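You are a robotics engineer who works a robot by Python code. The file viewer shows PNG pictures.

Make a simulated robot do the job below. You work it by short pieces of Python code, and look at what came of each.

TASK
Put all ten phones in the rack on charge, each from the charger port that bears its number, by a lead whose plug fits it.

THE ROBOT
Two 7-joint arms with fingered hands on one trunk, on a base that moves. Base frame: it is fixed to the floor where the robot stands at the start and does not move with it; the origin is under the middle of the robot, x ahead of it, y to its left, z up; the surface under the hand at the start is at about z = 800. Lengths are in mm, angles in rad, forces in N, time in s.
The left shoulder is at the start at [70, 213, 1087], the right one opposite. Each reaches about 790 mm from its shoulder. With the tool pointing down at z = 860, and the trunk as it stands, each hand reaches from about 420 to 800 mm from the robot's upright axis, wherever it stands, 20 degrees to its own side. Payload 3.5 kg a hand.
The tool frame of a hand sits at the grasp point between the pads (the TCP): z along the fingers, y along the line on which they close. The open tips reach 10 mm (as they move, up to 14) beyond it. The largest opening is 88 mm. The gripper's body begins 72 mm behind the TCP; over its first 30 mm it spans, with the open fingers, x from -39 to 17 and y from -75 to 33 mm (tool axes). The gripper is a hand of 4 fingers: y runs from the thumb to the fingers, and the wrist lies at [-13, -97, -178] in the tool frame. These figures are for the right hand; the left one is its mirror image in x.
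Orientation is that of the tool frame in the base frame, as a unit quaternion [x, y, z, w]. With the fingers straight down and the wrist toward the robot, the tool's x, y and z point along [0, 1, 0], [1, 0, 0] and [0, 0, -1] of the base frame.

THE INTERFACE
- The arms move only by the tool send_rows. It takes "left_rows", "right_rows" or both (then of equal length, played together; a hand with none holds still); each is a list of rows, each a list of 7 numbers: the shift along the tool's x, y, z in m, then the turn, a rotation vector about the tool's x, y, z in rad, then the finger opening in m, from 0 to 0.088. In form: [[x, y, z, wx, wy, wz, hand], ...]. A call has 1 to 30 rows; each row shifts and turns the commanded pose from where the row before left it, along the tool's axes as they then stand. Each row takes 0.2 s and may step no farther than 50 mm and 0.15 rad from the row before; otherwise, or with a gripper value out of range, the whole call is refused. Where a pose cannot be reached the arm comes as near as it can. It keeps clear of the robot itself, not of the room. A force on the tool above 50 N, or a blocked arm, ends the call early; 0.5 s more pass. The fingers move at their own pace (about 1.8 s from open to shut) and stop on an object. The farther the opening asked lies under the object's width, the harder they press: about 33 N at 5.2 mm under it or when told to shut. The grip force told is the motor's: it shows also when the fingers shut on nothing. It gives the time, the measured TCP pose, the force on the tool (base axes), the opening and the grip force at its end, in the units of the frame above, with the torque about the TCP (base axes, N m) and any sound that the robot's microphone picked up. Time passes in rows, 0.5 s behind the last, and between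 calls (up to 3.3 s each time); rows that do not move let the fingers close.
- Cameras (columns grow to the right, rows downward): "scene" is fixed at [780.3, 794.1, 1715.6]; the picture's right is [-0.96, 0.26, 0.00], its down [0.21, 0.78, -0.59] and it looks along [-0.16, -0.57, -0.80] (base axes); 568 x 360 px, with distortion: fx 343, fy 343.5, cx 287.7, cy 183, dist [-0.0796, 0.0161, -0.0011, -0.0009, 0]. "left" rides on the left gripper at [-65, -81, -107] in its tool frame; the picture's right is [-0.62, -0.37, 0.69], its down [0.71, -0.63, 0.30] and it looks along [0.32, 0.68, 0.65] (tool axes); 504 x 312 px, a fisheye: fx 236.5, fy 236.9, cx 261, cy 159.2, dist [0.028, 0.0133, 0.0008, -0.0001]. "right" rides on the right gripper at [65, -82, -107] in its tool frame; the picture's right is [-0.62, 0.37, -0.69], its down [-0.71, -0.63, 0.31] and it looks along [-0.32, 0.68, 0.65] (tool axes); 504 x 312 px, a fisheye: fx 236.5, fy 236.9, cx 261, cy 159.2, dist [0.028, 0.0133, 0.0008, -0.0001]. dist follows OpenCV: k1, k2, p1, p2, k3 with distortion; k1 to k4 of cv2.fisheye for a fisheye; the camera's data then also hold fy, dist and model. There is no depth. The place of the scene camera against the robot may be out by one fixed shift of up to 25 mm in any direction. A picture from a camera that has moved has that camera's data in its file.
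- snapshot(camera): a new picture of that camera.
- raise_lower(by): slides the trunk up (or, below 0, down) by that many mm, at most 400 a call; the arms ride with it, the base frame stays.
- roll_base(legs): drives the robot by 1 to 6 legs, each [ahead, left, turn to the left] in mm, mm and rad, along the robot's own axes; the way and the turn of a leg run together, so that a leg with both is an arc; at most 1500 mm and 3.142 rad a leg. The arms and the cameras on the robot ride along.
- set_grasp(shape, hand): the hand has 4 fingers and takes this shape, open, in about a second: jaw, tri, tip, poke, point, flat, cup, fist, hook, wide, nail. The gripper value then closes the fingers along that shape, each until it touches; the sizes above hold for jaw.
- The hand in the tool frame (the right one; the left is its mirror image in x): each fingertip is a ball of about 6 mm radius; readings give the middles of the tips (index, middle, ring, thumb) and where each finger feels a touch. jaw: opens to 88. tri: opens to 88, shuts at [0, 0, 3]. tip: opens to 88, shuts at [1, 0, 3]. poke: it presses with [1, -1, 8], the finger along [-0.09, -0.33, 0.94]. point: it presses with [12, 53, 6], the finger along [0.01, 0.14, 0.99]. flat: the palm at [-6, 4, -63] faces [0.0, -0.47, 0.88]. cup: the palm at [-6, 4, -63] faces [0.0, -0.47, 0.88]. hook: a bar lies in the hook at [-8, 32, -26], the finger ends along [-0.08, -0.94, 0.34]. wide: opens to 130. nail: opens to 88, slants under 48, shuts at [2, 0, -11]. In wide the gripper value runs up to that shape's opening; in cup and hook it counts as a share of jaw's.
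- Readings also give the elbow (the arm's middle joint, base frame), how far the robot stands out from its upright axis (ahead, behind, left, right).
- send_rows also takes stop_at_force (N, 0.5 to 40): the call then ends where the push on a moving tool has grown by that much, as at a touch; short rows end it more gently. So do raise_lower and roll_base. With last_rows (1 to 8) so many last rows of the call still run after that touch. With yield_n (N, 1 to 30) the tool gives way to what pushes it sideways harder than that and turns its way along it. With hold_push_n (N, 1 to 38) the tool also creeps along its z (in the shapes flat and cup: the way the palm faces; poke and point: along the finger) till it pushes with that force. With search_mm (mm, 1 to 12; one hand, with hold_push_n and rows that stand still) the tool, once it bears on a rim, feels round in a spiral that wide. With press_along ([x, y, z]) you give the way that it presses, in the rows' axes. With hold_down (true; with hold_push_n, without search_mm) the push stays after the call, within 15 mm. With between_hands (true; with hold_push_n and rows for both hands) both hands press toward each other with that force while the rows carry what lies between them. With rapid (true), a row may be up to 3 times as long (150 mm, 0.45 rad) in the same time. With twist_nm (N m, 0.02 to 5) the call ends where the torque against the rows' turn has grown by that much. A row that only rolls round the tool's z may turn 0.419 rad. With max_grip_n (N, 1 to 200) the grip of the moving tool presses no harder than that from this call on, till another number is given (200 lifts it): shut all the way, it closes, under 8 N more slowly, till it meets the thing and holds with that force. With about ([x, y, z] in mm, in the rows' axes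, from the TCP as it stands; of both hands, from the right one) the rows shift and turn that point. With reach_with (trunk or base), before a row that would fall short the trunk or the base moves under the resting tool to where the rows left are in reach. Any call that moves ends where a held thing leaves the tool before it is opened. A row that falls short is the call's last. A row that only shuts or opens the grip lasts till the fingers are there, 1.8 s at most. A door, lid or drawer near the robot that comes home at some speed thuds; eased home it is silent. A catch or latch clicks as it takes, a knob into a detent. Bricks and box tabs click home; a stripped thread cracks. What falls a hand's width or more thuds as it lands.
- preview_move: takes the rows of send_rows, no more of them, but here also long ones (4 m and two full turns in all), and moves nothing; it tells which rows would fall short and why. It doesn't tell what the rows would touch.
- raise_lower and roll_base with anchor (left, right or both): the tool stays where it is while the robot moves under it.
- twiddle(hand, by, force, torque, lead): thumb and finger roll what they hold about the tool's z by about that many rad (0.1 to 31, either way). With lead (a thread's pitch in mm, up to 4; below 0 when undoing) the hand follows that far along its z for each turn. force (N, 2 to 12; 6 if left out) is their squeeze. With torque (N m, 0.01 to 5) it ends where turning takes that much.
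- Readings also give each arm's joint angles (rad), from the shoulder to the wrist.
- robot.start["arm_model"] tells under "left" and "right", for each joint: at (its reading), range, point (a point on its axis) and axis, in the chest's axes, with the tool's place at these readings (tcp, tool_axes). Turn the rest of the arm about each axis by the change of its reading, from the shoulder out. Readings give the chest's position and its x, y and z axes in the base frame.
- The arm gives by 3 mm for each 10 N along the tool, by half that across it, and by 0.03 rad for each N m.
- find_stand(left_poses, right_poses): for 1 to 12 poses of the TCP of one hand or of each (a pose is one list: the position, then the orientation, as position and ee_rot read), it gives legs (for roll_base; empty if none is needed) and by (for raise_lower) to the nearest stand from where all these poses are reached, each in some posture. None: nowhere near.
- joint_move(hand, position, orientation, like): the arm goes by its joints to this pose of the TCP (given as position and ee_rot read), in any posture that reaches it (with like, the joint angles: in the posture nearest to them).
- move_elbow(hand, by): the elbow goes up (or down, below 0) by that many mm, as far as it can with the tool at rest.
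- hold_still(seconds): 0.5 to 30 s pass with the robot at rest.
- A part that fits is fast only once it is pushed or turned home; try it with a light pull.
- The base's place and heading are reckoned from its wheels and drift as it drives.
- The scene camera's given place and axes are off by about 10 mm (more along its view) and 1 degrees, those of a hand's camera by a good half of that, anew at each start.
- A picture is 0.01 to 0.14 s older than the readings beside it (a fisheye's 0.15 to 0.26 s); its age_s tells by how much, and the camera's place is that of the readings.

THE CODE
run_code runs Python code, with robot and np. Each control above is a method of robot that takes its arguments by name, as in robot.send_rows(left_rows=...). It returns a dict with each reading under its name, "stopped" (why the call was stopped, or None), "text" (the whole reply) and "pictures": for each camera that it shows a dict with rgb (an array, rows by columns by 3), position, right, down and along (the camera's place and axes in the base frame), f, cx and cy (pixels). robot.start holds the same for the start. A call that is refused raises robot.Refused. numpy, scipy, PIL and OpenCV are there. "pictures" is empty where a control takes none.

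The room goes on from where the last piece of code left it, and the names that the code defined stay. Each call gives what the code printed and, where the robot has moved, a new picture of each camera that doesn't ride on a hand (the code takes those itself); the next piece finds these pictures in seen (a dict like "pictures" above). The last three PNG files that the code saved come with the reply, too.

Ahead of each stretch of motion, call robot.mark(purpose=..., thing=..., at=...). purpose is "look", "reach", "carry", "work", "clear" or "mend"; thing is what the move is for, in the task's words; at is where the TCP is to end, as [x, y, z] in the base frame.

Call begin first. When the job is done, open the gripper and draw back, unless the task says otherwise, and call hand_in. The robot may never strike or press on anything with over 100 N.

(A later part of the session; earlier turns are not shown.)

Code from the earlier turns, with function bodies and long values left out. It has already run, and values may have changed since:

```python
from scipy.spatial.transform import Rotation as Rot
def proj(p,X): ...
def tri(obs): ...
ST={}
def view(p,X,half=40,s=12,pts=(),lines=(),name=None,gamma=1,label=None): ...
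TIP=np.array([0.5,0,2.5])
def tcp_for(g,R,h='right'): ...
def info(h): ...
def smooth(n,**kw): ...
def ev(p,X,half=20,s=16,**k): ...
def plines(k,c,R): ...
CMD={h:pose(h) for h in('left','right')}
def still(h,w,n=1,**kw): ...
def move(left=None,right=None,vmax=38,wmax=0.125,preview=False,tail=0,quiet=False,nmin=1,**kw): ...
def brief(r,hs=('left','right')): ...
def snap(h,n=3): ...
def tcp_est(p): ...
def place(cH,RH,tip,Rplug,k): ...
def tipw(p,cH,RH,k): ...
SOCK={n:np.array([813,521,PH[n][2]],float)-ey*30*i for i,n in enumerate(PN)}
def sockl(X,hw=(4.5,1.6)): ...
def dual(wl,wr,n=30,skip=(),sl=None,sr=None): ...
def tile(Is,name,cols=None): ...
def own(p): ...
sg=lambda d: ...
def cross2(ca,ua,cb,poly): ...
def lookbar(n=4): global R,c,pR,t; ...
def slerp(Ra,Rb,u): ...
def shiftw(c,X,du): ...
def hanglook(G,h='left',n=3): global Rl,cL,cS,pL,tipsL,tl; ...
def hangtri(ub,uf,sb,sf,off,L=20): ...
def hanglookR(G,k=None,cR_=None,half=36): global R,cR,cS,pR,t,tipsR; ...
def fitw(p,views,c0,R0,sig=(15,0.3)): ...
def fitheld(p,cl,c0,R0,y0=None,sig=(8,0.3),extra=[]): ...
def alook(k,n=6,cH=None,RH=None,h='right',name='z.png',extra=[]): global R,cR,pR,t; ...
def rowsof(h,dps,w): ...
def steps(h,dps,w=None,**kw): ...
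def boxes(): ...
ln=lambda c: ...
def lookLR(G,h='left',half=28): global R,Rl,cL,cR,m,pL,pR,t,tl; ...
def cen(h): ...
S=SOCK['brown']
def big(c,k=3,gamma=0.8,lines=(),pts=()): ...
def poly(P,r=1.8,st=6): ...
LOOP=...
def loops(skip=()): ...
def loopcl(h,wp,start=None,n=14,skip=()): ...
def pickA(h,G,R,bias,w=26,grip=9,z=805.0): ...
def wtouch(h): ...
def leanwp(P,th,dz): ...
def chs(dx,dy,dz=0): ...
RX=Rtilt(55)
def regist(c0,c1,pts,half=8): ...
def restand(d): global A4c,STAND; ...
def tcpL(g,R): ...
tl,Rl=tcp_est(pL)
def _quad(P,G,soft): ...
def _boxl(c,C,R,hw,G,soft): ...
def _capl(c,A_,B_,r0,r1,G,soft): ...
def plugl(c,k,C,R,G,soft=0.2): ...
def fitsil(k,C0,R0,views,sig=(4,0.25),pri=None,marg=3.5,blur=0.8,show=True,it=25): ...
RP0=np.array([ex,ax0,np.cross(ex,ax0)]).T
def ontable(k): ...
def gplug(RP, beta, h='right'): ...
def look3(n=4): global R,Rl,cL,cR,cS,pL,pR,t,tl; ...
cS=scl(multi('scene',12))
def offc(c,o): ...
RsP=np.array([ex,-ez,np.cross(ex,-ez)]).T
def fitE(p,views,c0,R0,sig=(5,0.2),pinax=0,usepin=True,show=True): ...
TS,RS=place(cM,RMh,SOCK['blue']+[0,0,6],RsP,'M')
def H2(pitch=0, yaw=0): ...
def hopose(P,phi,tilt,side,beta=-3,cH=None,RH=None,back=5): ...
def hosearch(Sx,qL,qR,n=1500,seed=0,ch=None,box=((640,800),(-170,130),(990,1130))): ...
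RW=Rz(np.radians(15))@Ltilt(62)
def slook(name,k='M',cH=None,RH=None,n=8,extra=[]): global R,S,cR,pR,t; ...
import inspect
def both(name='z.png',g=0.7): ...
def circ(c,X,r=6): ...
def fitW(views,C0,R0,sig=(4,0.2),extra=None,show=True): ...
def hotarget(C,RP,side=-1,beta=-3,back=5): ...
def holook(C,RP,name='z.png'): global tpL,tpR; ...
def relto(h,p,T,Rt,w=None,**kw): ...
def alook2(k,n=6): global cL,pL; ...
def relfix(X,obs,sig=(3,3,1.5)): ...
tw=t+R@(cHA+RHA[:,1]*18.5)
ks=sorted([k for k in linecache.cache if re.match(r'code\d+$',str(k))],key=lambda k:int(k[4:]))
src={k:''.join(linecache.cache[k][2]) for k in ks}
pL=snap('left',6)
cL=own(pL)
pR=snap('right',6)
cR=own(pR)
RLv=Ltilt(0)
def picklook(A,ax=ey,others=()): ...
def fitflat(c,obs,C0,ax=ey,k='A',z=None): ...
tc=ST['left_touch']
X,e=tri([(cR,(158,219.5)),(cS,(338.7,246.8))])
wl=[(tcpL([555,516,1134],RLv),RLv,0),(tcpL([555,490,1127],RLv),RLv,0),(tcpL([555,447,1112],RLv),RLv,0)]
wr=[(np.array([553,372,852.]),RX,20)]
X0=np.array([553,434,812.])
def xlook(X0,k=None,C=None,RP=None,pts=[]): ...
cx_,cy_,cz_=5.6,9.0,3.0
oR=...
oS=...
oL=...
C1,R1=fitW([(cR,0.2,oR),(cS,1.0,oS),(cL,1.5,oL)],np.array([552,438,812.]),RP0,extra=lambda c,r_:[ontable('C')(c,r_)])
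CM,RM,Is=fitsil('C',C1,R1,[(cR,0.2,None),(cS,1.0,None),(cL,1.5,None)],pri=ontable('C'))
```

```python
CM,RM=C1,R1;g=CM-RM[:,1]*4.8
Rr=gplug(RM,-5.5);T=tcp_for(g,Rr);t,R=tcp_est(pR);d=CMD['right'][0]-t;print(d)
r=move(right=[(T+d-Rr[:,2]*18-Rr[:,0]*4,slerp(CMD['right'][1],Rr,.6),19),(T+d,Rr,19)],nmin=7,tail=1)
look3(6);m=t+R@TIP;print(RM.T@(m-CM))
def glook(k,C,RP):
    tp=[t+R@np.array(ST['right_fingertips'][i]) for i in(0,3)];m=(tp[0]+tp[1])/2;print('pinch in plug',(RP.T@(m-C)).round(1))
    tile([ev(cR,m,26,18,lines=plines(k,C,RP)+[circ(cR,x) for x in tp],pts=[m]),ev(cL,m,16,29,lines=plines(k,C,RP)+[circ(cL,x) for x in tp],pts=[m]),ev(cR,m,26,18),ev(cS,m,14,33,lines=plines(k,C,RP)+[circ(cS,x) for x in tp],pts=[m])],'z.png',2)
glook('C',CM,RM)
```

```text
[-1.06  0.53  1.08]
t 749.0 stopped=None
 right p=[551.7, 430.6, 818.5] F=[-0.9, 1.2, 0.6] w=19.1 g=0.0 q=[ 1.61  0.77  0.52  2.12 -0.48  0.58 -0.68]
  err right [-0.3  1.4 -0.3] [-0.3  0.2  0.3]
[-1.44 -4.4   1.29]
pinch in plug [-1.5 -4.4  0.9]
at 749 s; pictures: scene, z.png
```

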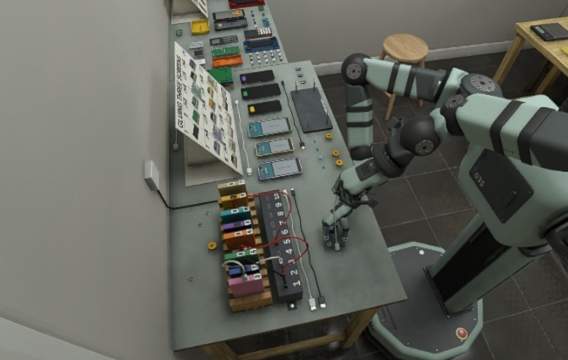

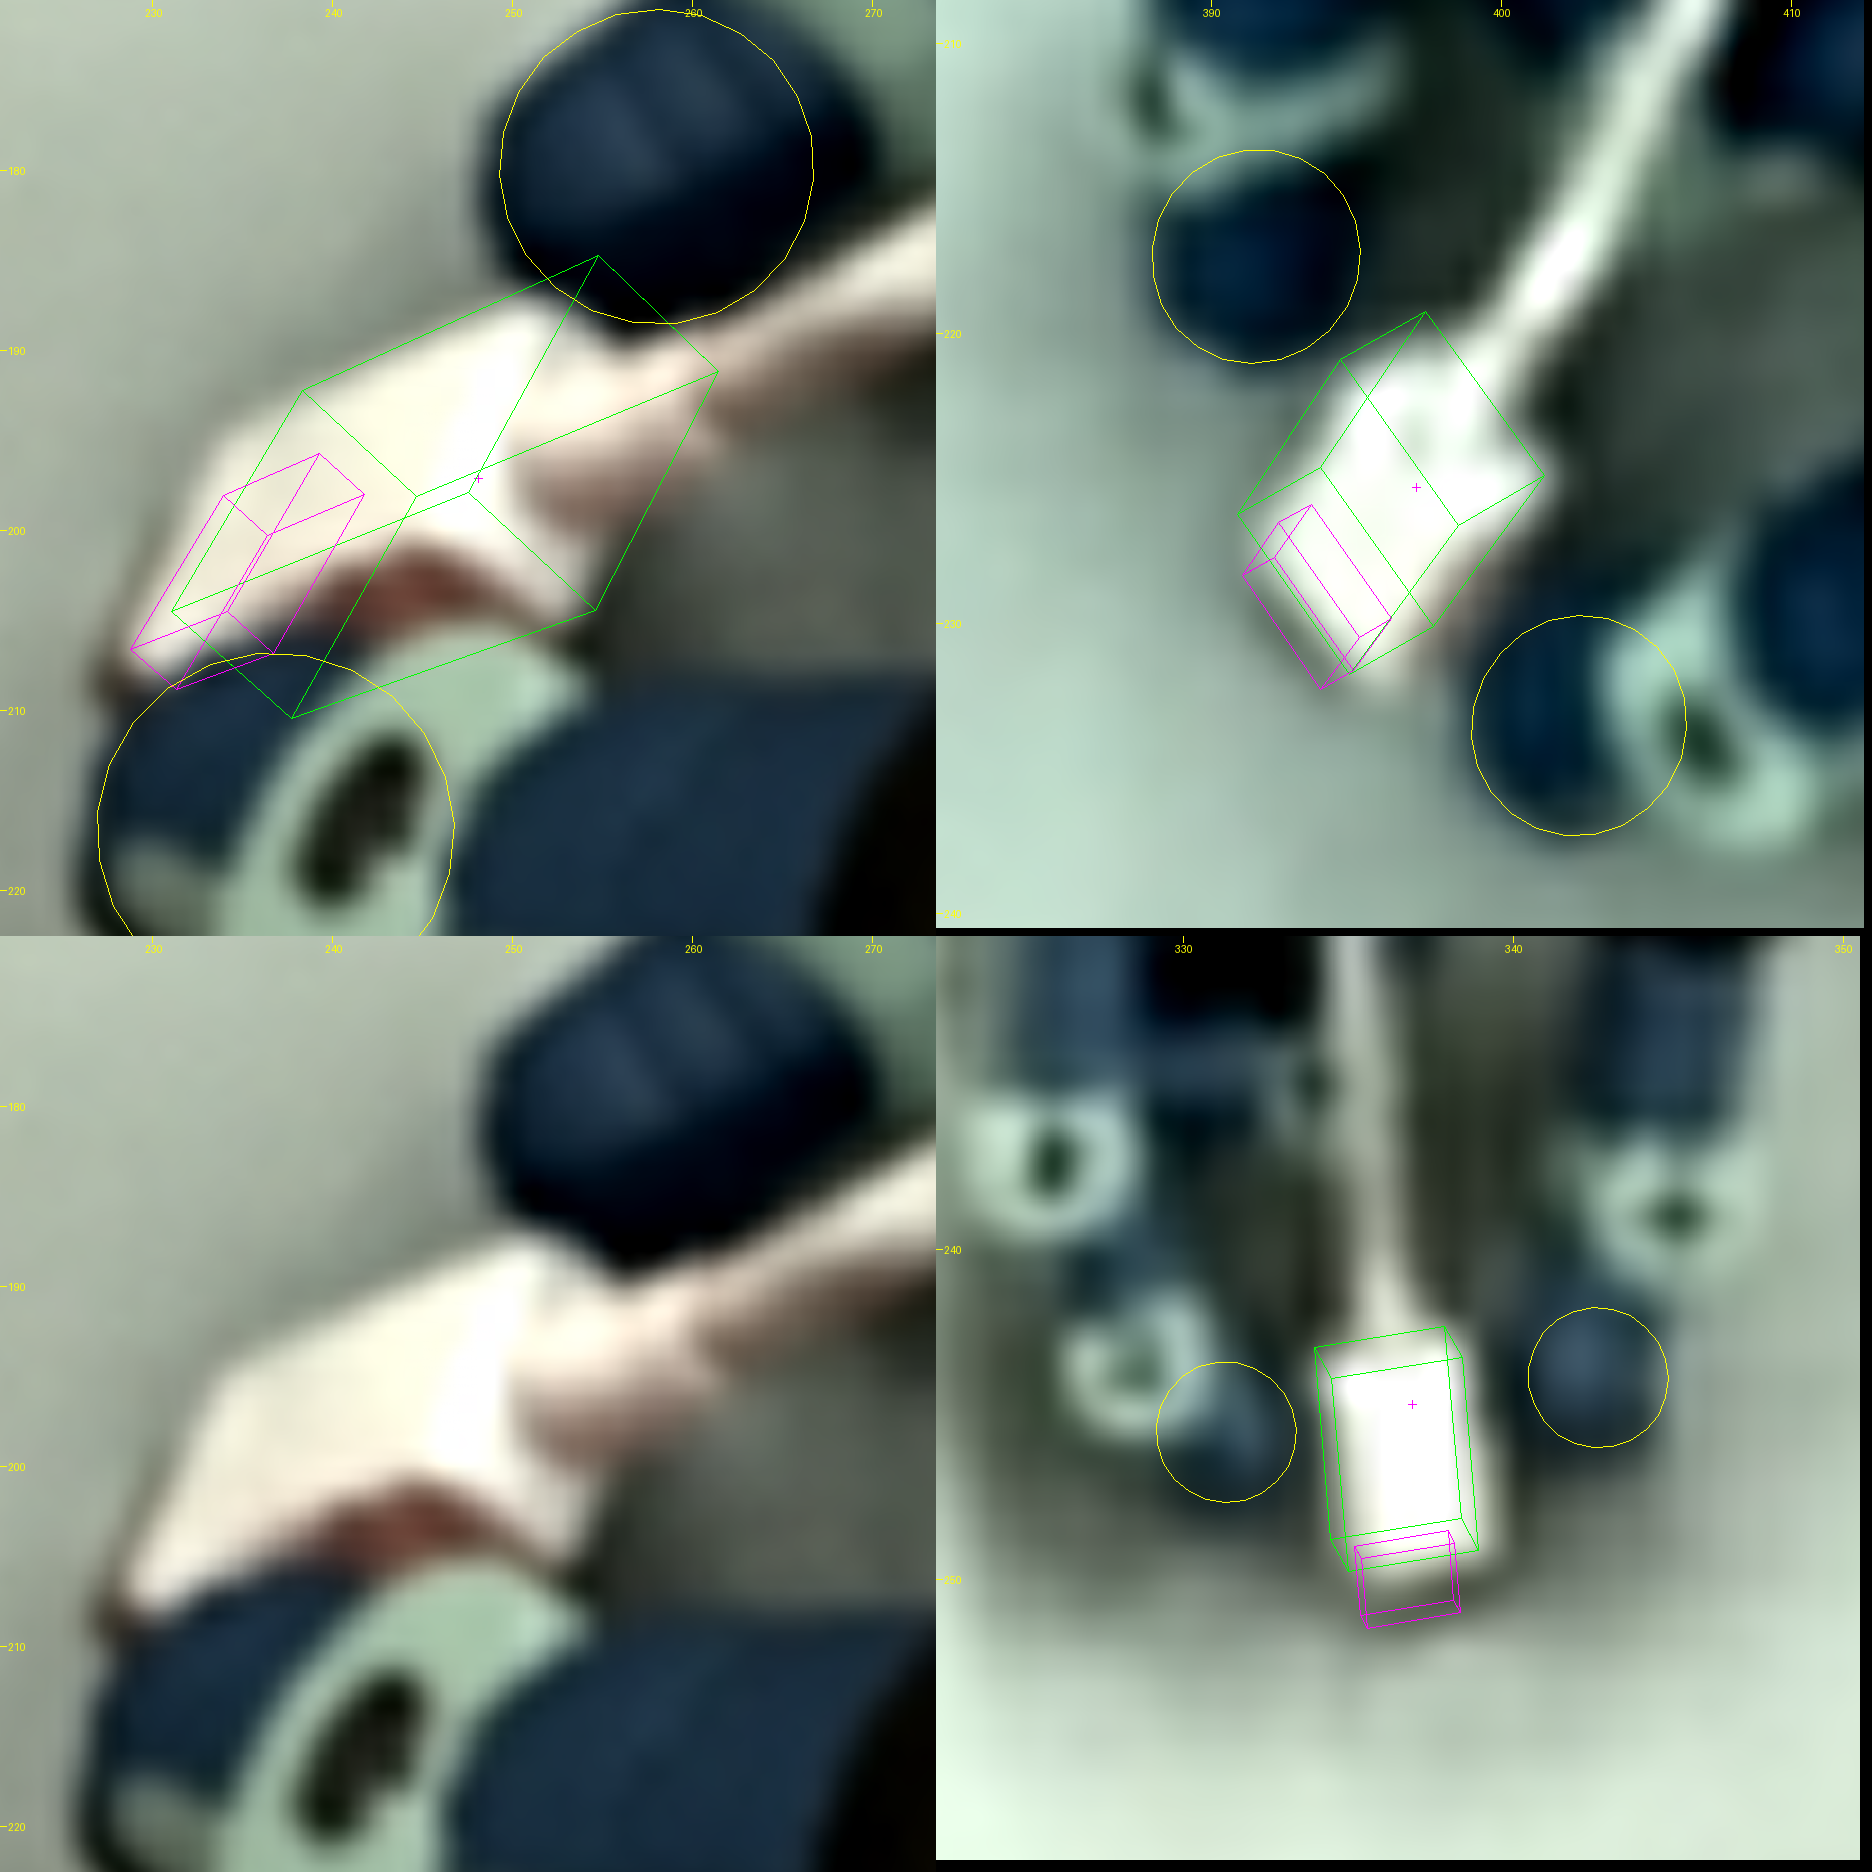

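```python
oR2=[((cx_,-cy_,cz_),(251.5,187.2)),((cx_,cy_,cz_),(233.5,195)),((-cx_,cy_,cz_),(228.3,208)),((-cx_,-cy_,cz_),(245.3,200.5)),((-cx_,-cy_,-cz_),(252.7,205.5))]
oS2=[(a,(b[0]+0.2,b[1])) for a,b in oS];oL2=[(a,(b[0]-0.0,b[1])) for a,b in oL]
C2,R2=fitW([(cR,0.2,oR2),(cS,0.5,oS2),(cL,0.7,oL2)],CM,RM,extra=lambda c,r_:[ontable('C')(c,r_)]);print(C2,R2[:,1],R2[:,0])
glook('C',C2,R2);print('axis in hand',R.T@R2)
```

```text
res [-0.3 -0.1  0.6 -0.   0.1 -0.5  0.3 -0.1 -0.3  0.5  0.9  0.7 -0.7  0.1  0.6  0.2 -0.6 -0.2  0.6 -0.6 -0.1  0.7  0.3 -0.8  0.1  0.5 -0.2  0.1 -0.1 -0. ] offs [-0.1  0.  -0.9 -0.1  0.3 -0.9] 
 d(local) [-2.2  1.2  0.7] rot(local) [ 1.6 -4.1  3.7]
[551.33 435.29 812.18] [-0.02  0.66 -0.75] [ 1.    0.01 -0.02]
pinch in plug [ 0.4 -5.6  0.4]
axis in hand [[ 0.07 -0.06  1.  ]
 [ 1.   -0.06 -0.07]
 [ 0.07  1.    0.06]]
at 749 s; pictures: z.png
```

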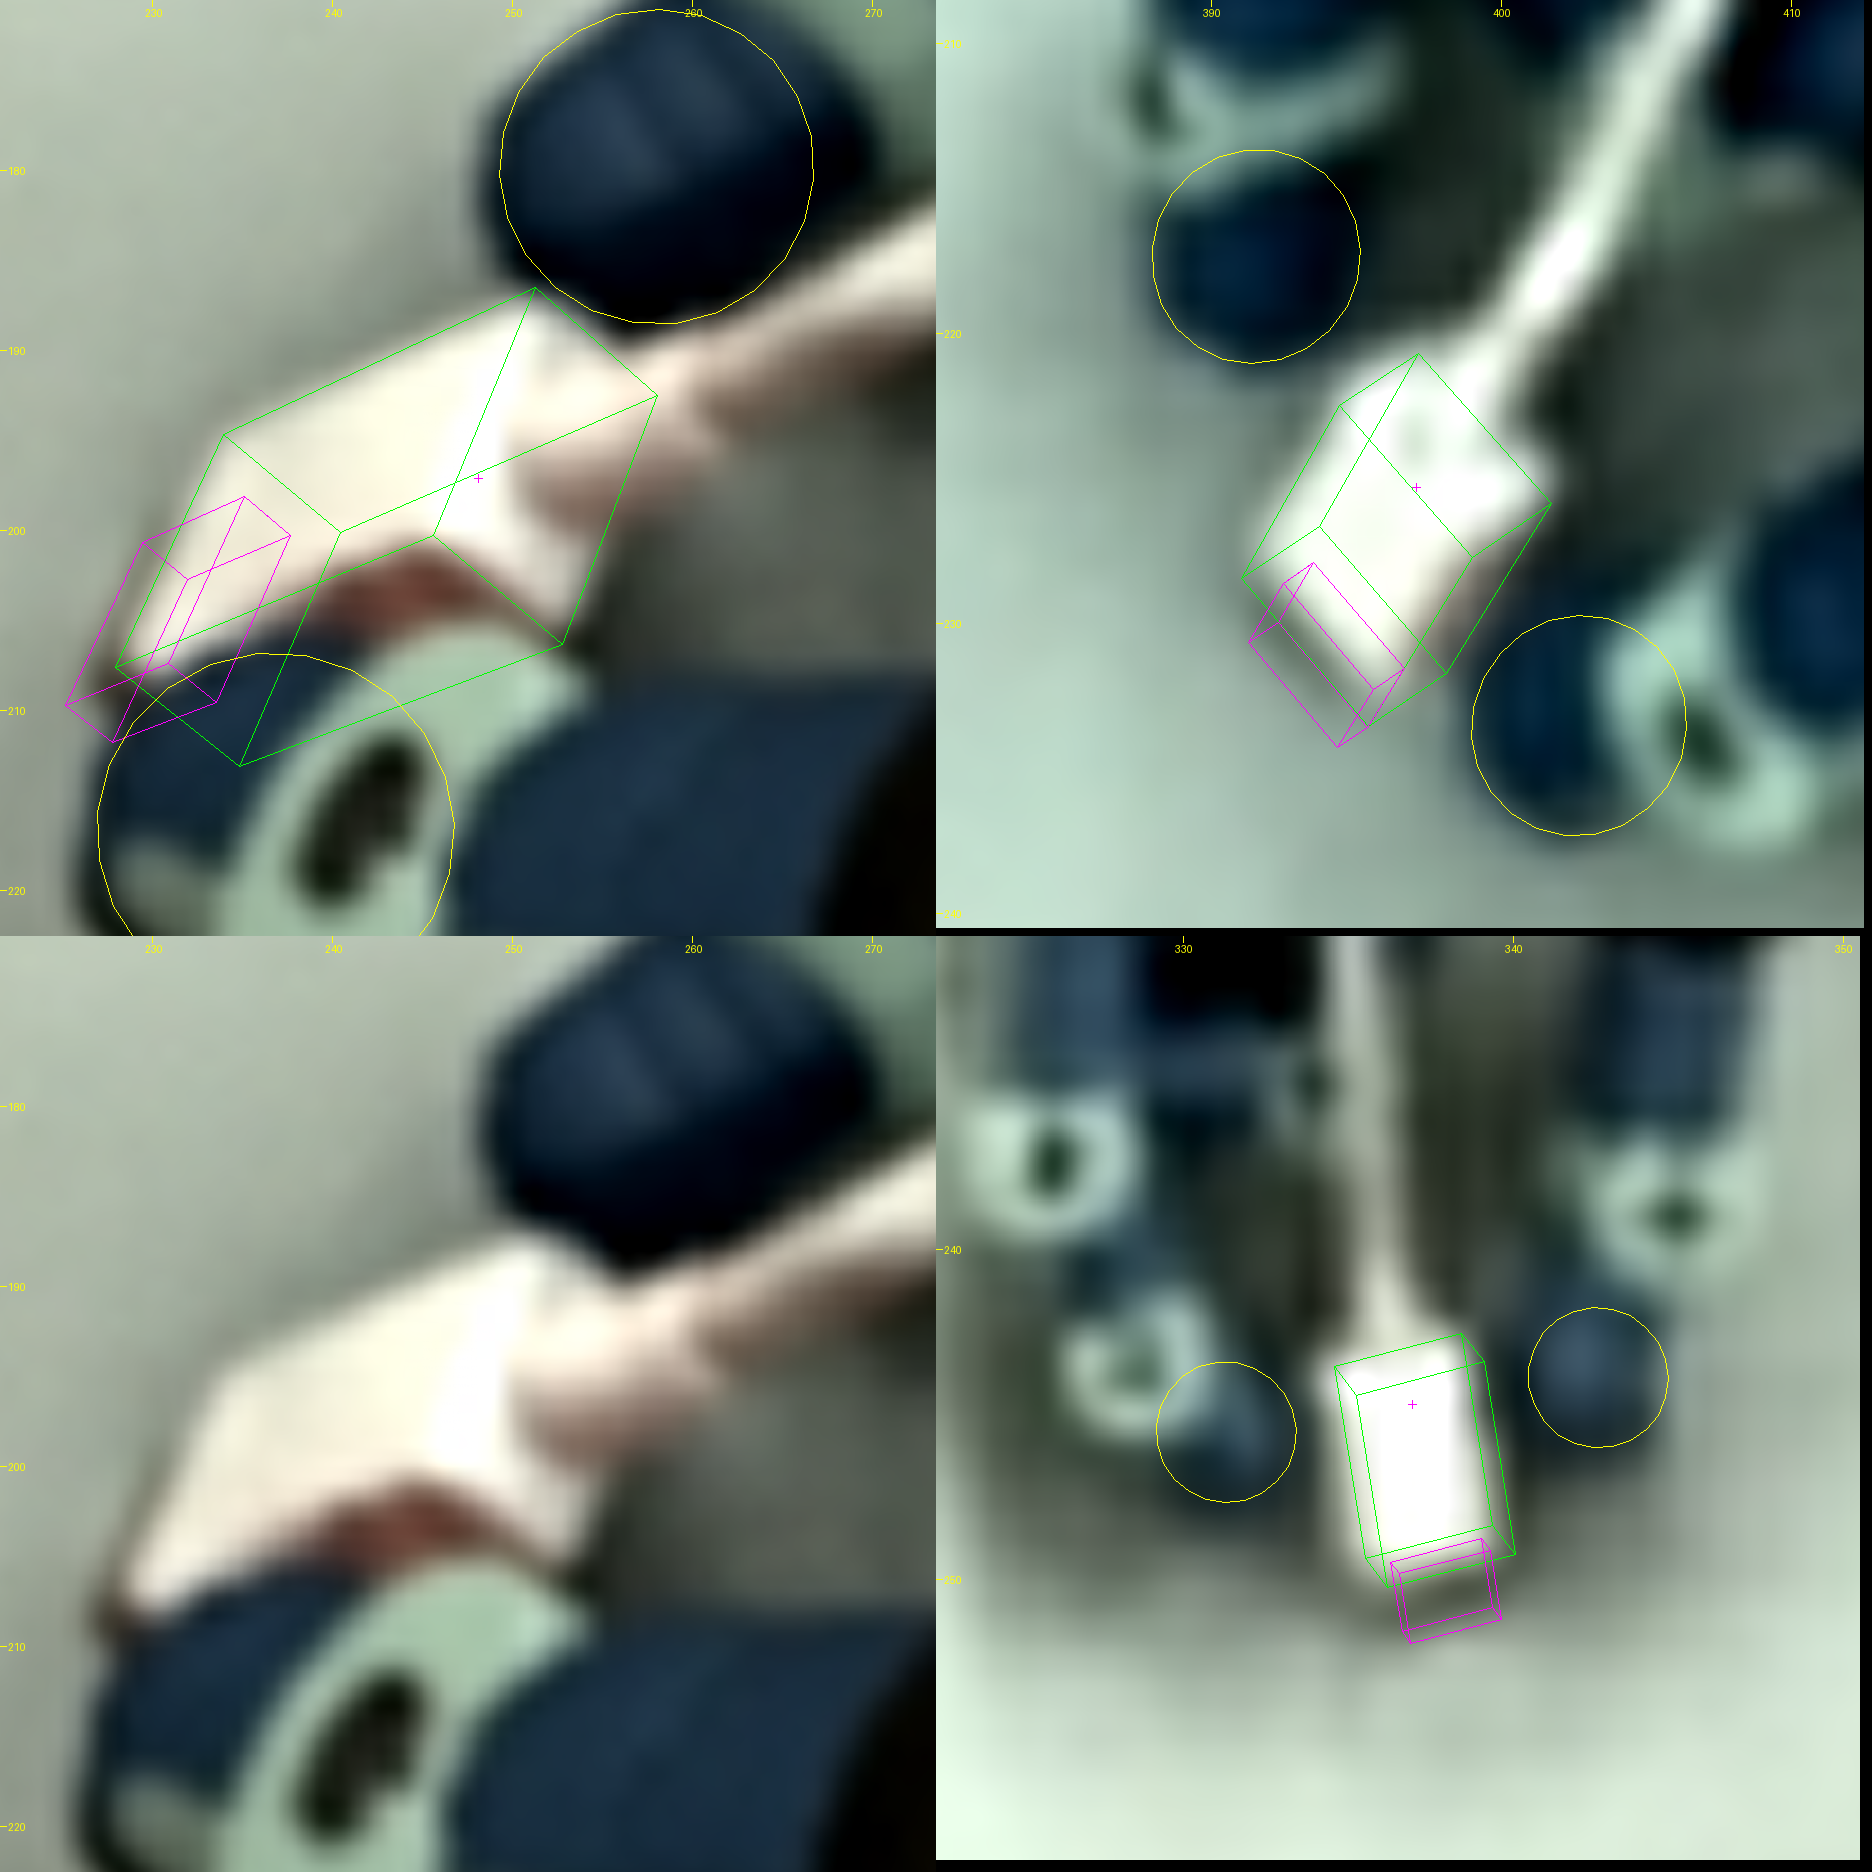

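```python
r=still('right',0,2,max_grip_n=7);r=still('right',0,1,max_grip_n=9);brief(r,['right']);info('right')
look3(8);glook('C',C2,R2)
```

```text
t 751.2 stopped=None
 right p=[551.6, 430.3, 818.5] F=[0.13, -0.06, -0.03] w=9.3 g=9.5 q=[ 1.61  0.77  0.52  2.12 -0.48  0.58 -0.68]
   touch [[0.9, 5.6, 2.8], None, None, [0.8, -6.4, 1.9]]
  tips [[0.4, 9.7, 2.7], [1.1, -10.4, 1.6]] mid [551.4 432.4 817.5] touch [[0.9, 5.6, 2.8], None, None, [0.8, -6.4, 1.9]]
pinch in plug [ 0.1 -6.1  0.6]
at 751 s; pictures: scene, z.png
```

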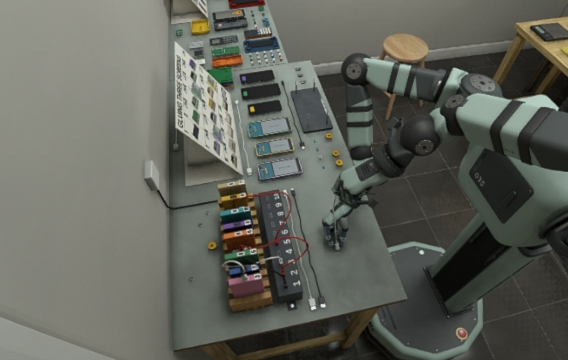

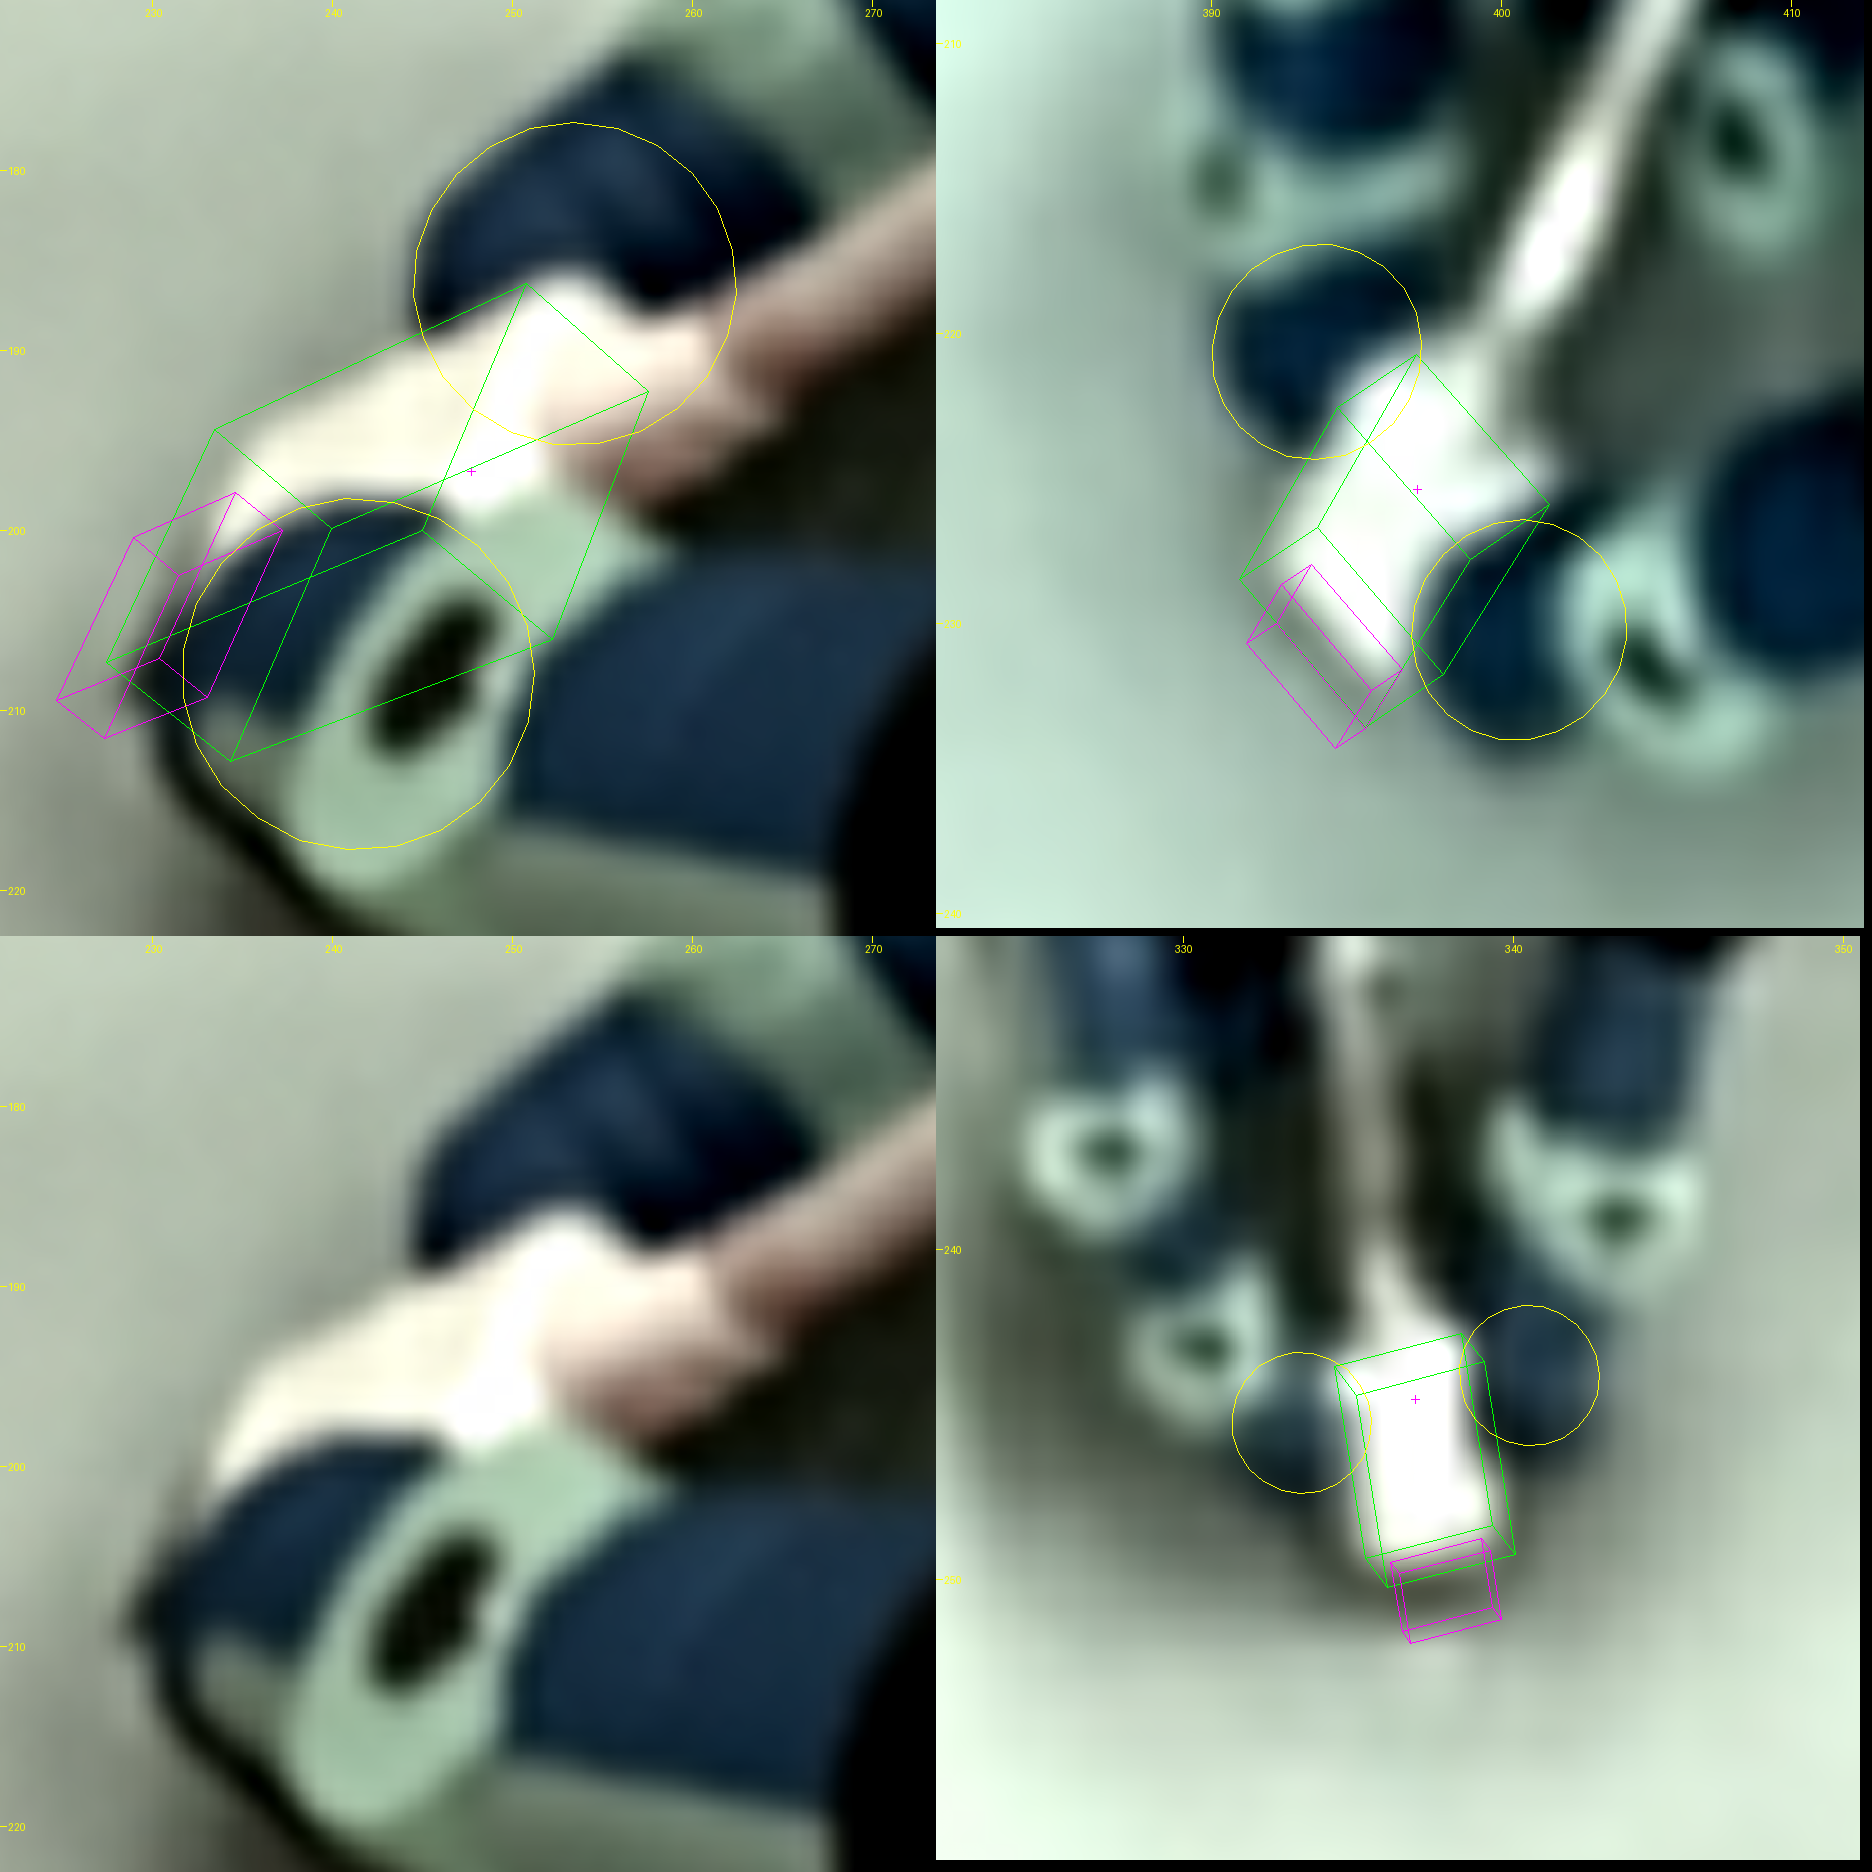

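```python
oR3=[((cx_,-cy_,cz_),(252.5,185.5)),((cx_,cy_,cz_),(235.3,194.7)),((-cx_,-cy_,cz_),(246.5,199)),((-4,15.7,1.1),(228,208.3)),((cx_,cy_,cz_),(-cx_,cy_,cz_),(233.2,200.5))]
oL3=[((cx_,-cy_,cz_),(395.2,221)),((cx_,cy_,cz_),(392.2,227.5)),((-cx_,cy_,cz_),(396.2,232)),((-cx_,-cy_,-cz_),(402,224.7))]
cM,RMh=fitE(pR,[(cR,0.2,oR3),(cL,0.7,oL3)],R.T@(C2-t),R.T@R2)
tile([big(cL,3),view(cS,(750,450,960),56,9,gamma=0.7)],'z.png',1)
```

```text
res [-0.1  0.1  0.7 -0.4  0.1 -0.1 -0.4  0.6 -0.2 -0.1  0.4 -0.1 -0.4 -0.   0.1  0.1  0.1] offs [-0.  -0.   0.4 -0.6] 
 c [-0.3 -0.5  6.4] axis [-0.1  -0.05  0.99] wide [0.05 1.   0.06] pinch in plug [-0.1 -4.3  0.6]
at 751 s; pictures: z.png
```

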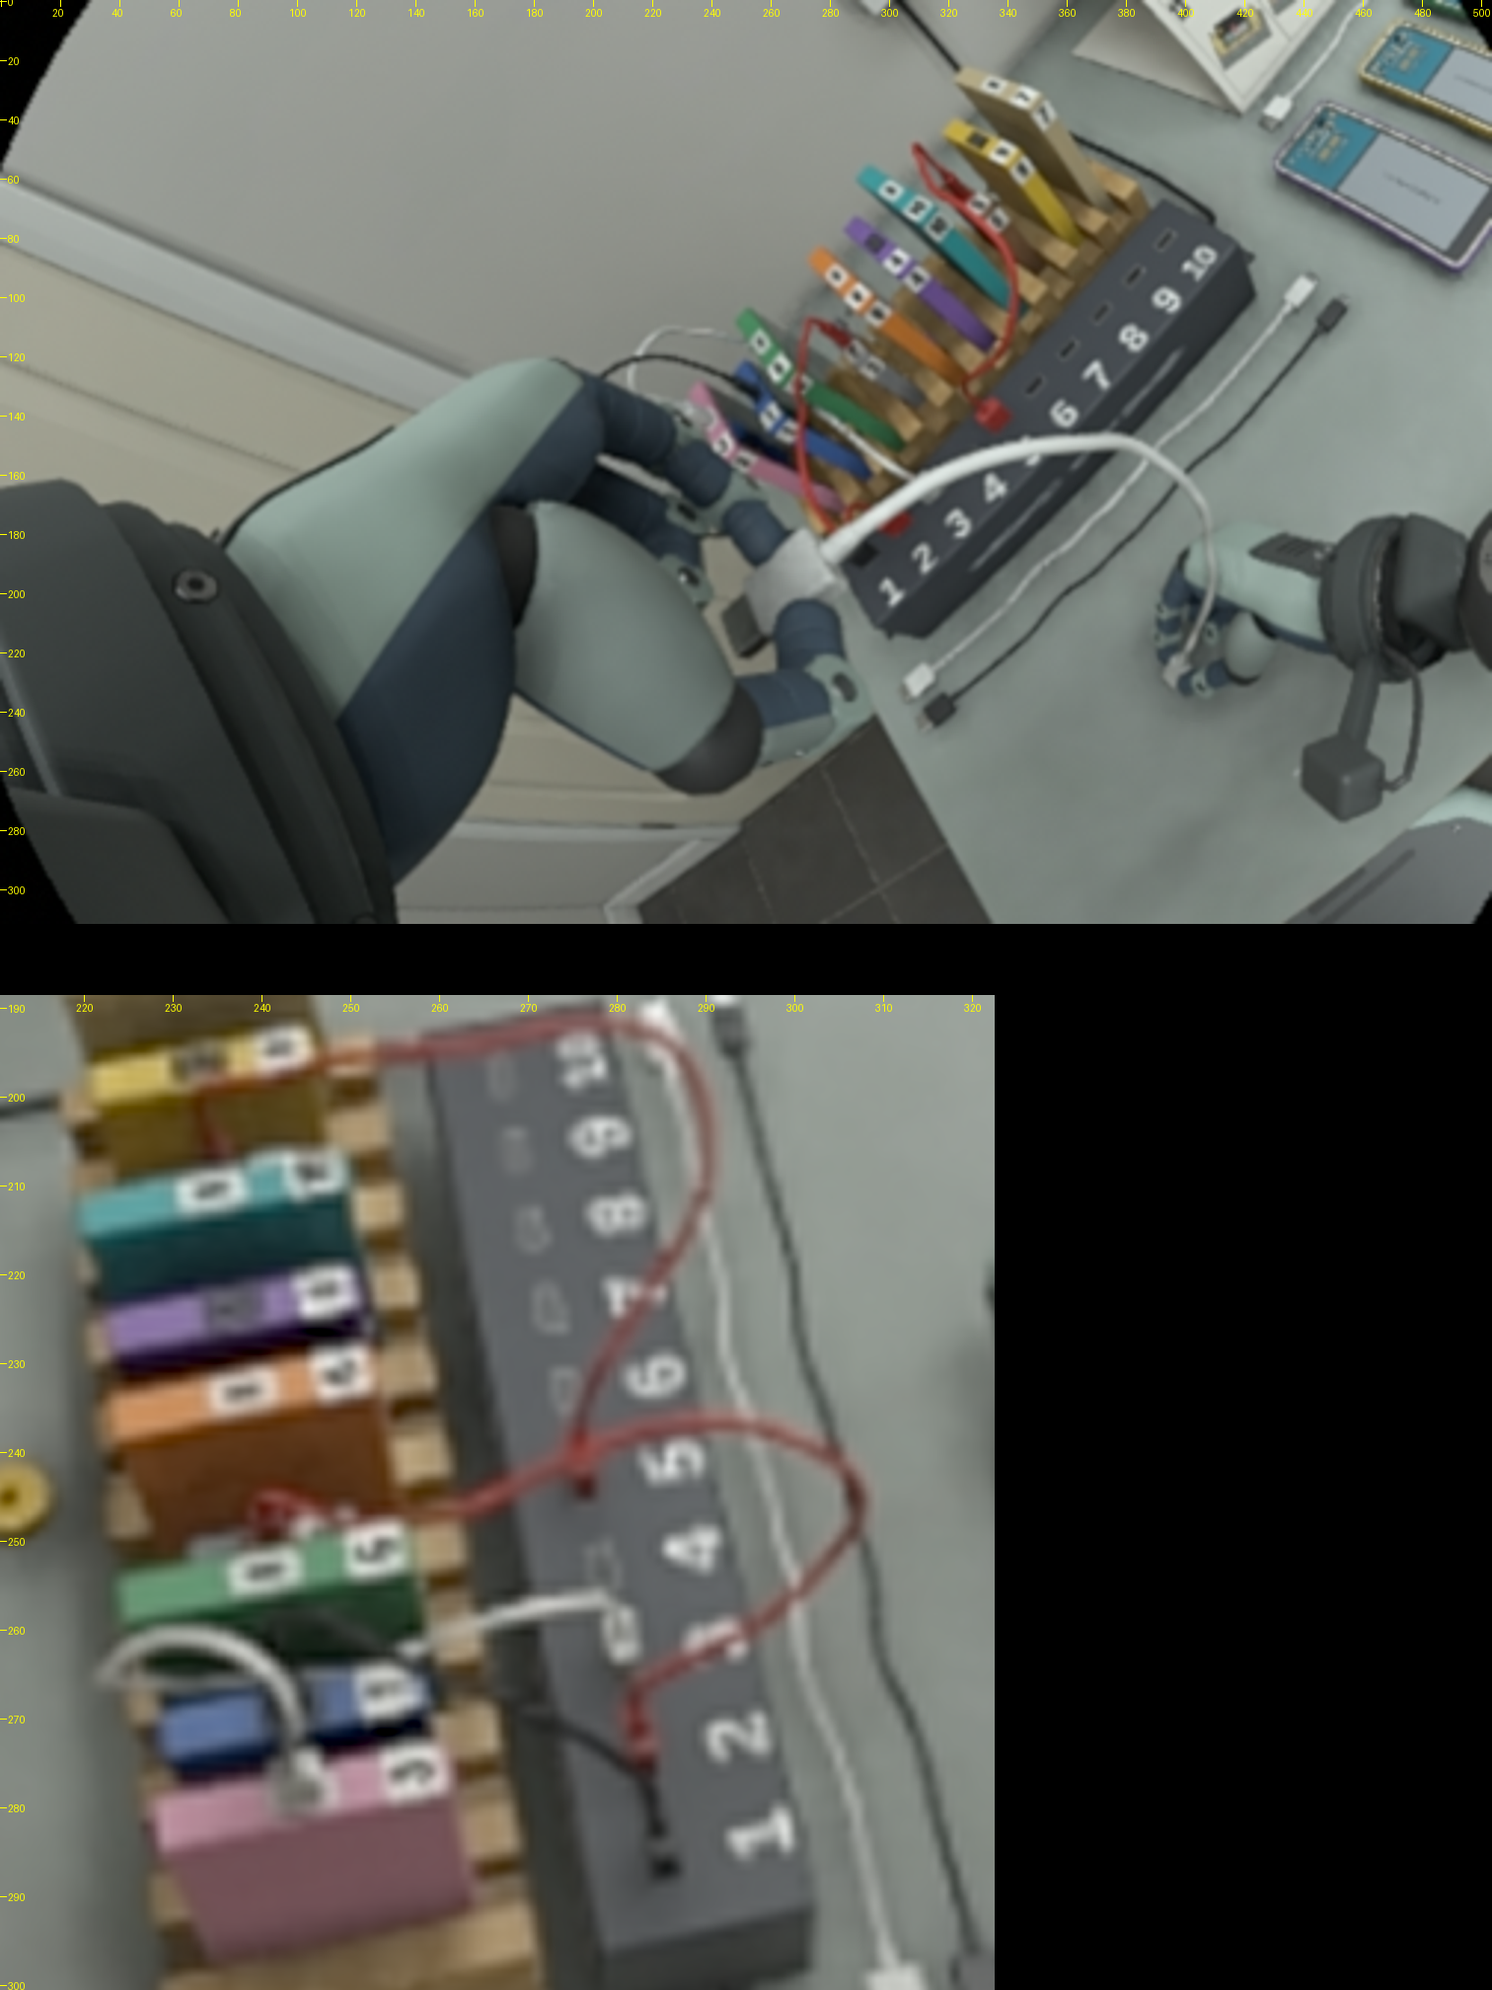

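```python
pS_=np.array([(243,268),(243.5,262),(245,258.5),(256,262.5),(263,266),(270,269.5),(283,277),(285,285)])
for u in [(245,127),(235,122),(220,120),(205,125)]:
    d_,Y=cross2(cL,u,cS,pS_);print(u,round(d_,1),Y.round())
i0=[i for i,k in enumerate(ks) if '680,470,1055' in src[k] and 'linecache' not in src[k]]
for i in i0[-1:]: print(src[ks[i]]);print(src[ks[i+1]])
```

```text
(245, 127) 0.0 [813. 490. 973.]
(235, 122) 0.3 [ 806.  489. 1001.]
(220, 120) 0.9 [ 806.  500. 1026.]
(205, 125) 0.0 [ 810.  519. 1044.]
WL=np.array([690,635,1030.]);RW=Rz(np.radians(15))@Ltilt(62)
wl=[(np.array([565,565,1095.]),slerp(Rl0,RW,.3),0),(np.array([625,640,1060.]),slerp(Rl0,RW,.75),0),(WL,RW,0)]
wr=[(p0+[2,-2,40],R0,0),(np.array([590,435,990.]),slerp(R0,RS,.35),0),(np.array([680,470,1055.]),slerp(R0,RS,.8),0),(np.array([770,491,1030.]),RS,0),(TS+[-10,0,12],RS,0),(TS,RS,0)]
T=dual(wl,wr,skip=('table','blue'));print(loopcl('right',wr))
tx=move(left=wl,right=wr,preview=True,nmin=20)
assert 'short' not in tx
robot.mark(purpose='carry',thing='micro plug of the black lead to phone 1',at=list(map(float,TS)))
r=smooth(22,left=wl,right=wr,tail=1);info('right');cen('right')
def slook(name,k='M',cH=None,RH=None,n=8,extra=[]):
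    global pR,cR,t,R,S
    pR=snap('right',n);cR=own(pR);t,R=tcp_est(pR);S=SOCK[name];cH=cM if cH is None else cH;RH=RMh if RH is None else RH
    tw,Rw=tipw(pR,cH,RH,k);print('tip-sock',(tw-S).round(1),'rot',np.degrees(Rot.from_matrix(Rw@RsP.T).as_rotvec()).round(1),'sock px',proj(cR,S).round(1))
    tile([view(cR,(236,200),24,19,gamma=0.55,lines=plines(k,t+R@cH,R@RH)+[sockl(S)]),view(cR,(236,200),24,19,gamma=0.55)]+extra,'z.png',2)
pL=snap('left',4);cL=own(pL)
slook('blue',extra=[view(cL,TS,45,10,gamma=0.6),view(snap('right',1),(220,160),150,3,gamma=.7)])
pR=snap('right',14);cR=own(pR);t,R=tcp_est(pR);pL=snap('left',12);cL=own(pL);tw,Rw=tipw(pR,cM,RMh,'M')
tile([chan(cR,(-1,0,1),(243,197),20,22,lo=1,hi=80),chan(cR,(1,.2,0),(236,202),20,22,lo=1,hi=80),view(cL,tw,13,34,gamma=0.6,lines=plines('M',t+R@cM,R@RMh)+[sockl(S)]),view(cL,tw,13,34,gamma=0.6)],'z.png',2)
at 751 s; pictures: none, as the robot has not moved
```

```python
LOOP[1]=[(813,490,973),(806,489,1001),(806,500,1026),(808,519,1044),(790,535,1035),(765,535,1000),(740,530,960),(727,525,920),(725,524,890)]
def carryplan(name,k,hov=6,WL_=None,RW_=None):
    global wl,wr,TS,RS
    S=SOCK[name];TS,RS=place(cM,RMh,S+[0,0,hov],RsP,k);p0,R0=CMD['right'];pl0,Rl0=CMD['left'];y=S[1]
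    WL_=np.array([690,y+150,1035.]) if WL_ is None else WL_;RW_=RW if RW_ is None else RW_
    wl=[(pl0+(WL_-pl0)*[.08,.6,.1],slerp(Rl0,RW_,.3),0),(pl0+(WL_-pl0)*[.52,1.02,.6],slerp(Rl0,RW_,.75),0),(WL_,RW_,0)]
    yy=lambda u:p0[1]+(y-p0[1])*u
    wr=[(p0+[2,-2,40],R0,0),(np.array([p0[0]+38,yy(.1),990.]),slerp(R0,RS,.35),0),(np.array([680,yy(.7),1065.]),slerp(R0,RS,.8),0),(np.array([770,y,max(1045,S[2]+75)]),RS,0),(TS+[-10,0,14],RS,0),(TS,RS,0)]
    T=dual(wl,wr,skip=('table',name));print('loops R',loopcl('right',wr),'L',loopcl('left',wl));print(TS)
carryplan('green','C')
tx=move(left=wl,right=wr,preview=True,nmin=20)
```

```text
mutual 86 at 16; dist [283. 241. 208. 185. 160. 152. 156. 174. 188. 193. 198.]
  left clear 129.2 ('pink', 1.0) ikerr 0.0 margin 0.26 [ 2.02  0.91  0.83  1.97 -0.02  0.27 -0.08]
  right clear 26.8 ('Pblue', 1.0) ikerr 0.0 margin 0.20 [ 2.07 -0.08  0.56  1.03  0.56 -0.26 -0.07]
loops R [113, 95, 77, 69, 63, 71, 55, 46, 55, 57, 51, 48, 28, 12] L [151, 147, 147, 151, 158, 154, 153, 153, 154, 157, 152, 134, 116, 99]
[813.92 460.2  999.4 ]
20 every row is in reach
left fingertips at the last pose, as now bent (base frame): [[700.0, 622.0, 1042.0], [679.0, 656.0, 1051.0], [676.0, 668.0, 1041.0], [677.0, 617.0, 1042.0]]
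right fingertips at the last pose, as now bent (base frame): [[824.0, 461.0, 996.0], [808.0, 449.0, 1046.0], [804.0, 435.0, 1049.0], [804.0, 463.0, 996.0]]
at 751 s; pictures: scene
```

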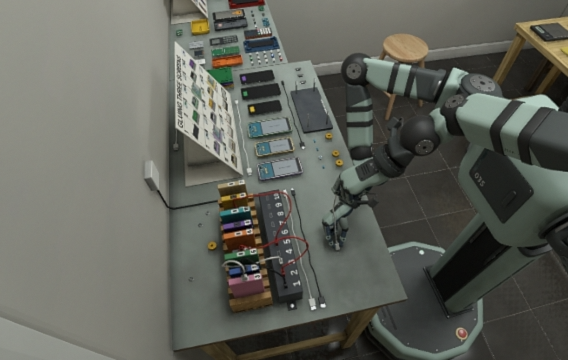

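```python
robot.mark(purpose='carry',thing='small plug of the white lead to phone 6',at=TS.round().tolist())
r=smooth(22,left=wl,right=wr,tail=1);info('right');print(r.get('heard'))
def slook2(name,k,n=8):
    global pL,cL,pR,cR,t,R,S,tw
    pL=snap('left',n);cL=own(pL);pR=snap('right',n);cR=own(pR);t,R=tcp_est(pR);S=SOCK[name]
    tw,Rw=tipw(pR,cM,RMh,k);print('tip-sock',(tw-S).round(1),'rot',np.degrees(Rot.from_matrix(Rw@RsP.T).as_rotvec()).round(1),'sock px R',proj(cR,S).round(1),'L',proj(cL,S).round(1))
    ls=plines(k,t+R@cM,R@RMh)+[sockl(S)];X=S+[0,0,8]
    tile([view(cR,(237,201),24,19,gamma=0.75,lines=ls),ev(cR,(237,201),24,19),view(cL,X,14,32,gamma=0.75,lines=ls),ev(cL,X,14,32)],'z.png',2)
slook2('green','C')
```

```text
t 756.8 stopped=None
 left p=[691.0, 610.2, 1033.4] F=[0.1, -0.3, -1.0] w=11.9 g=7.1 q=[ 2.03  0.9   0.82  1.98 -0.03  0.28 -0.08]
   touch [[-2.3, 6.8, -8.9], None, None, [-2.9, -8.8, -9.6]]
 right p=[813.5, 459.7, 997.9] F=[-0.4, -0.6, 0.2] w=8.5 g=9.1 q=[ 2.09 -0.06  0.56  1.07  0.56 -0.23 -0.06]
   touch [[0.5, 6.5, 3.4], None, None, [1.0, -6.0, 2.5]]
  err left [ 1.  -0.4 -1.6] [-0.1 -0.1 -0.1]
  err right [-0.4 -0.5 -1.5] [-0.3 -0.2  0.3]
  tips [[0.3, 9.1, 3.5], [1.1, -10.4, 1.6]] mid [813.1 460.7 995.4] touch [[0.5, 6.5, 3.4], None, None, [1.0, -6.0, 2.5]]
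None
tip-sock [-0.4 -0.3  4.8] rot [-0.3 -0.2  0.3] sock px R [226.8 206.7] L [343.9 167.2]
at 757 s; pictures: scene, z.png
```

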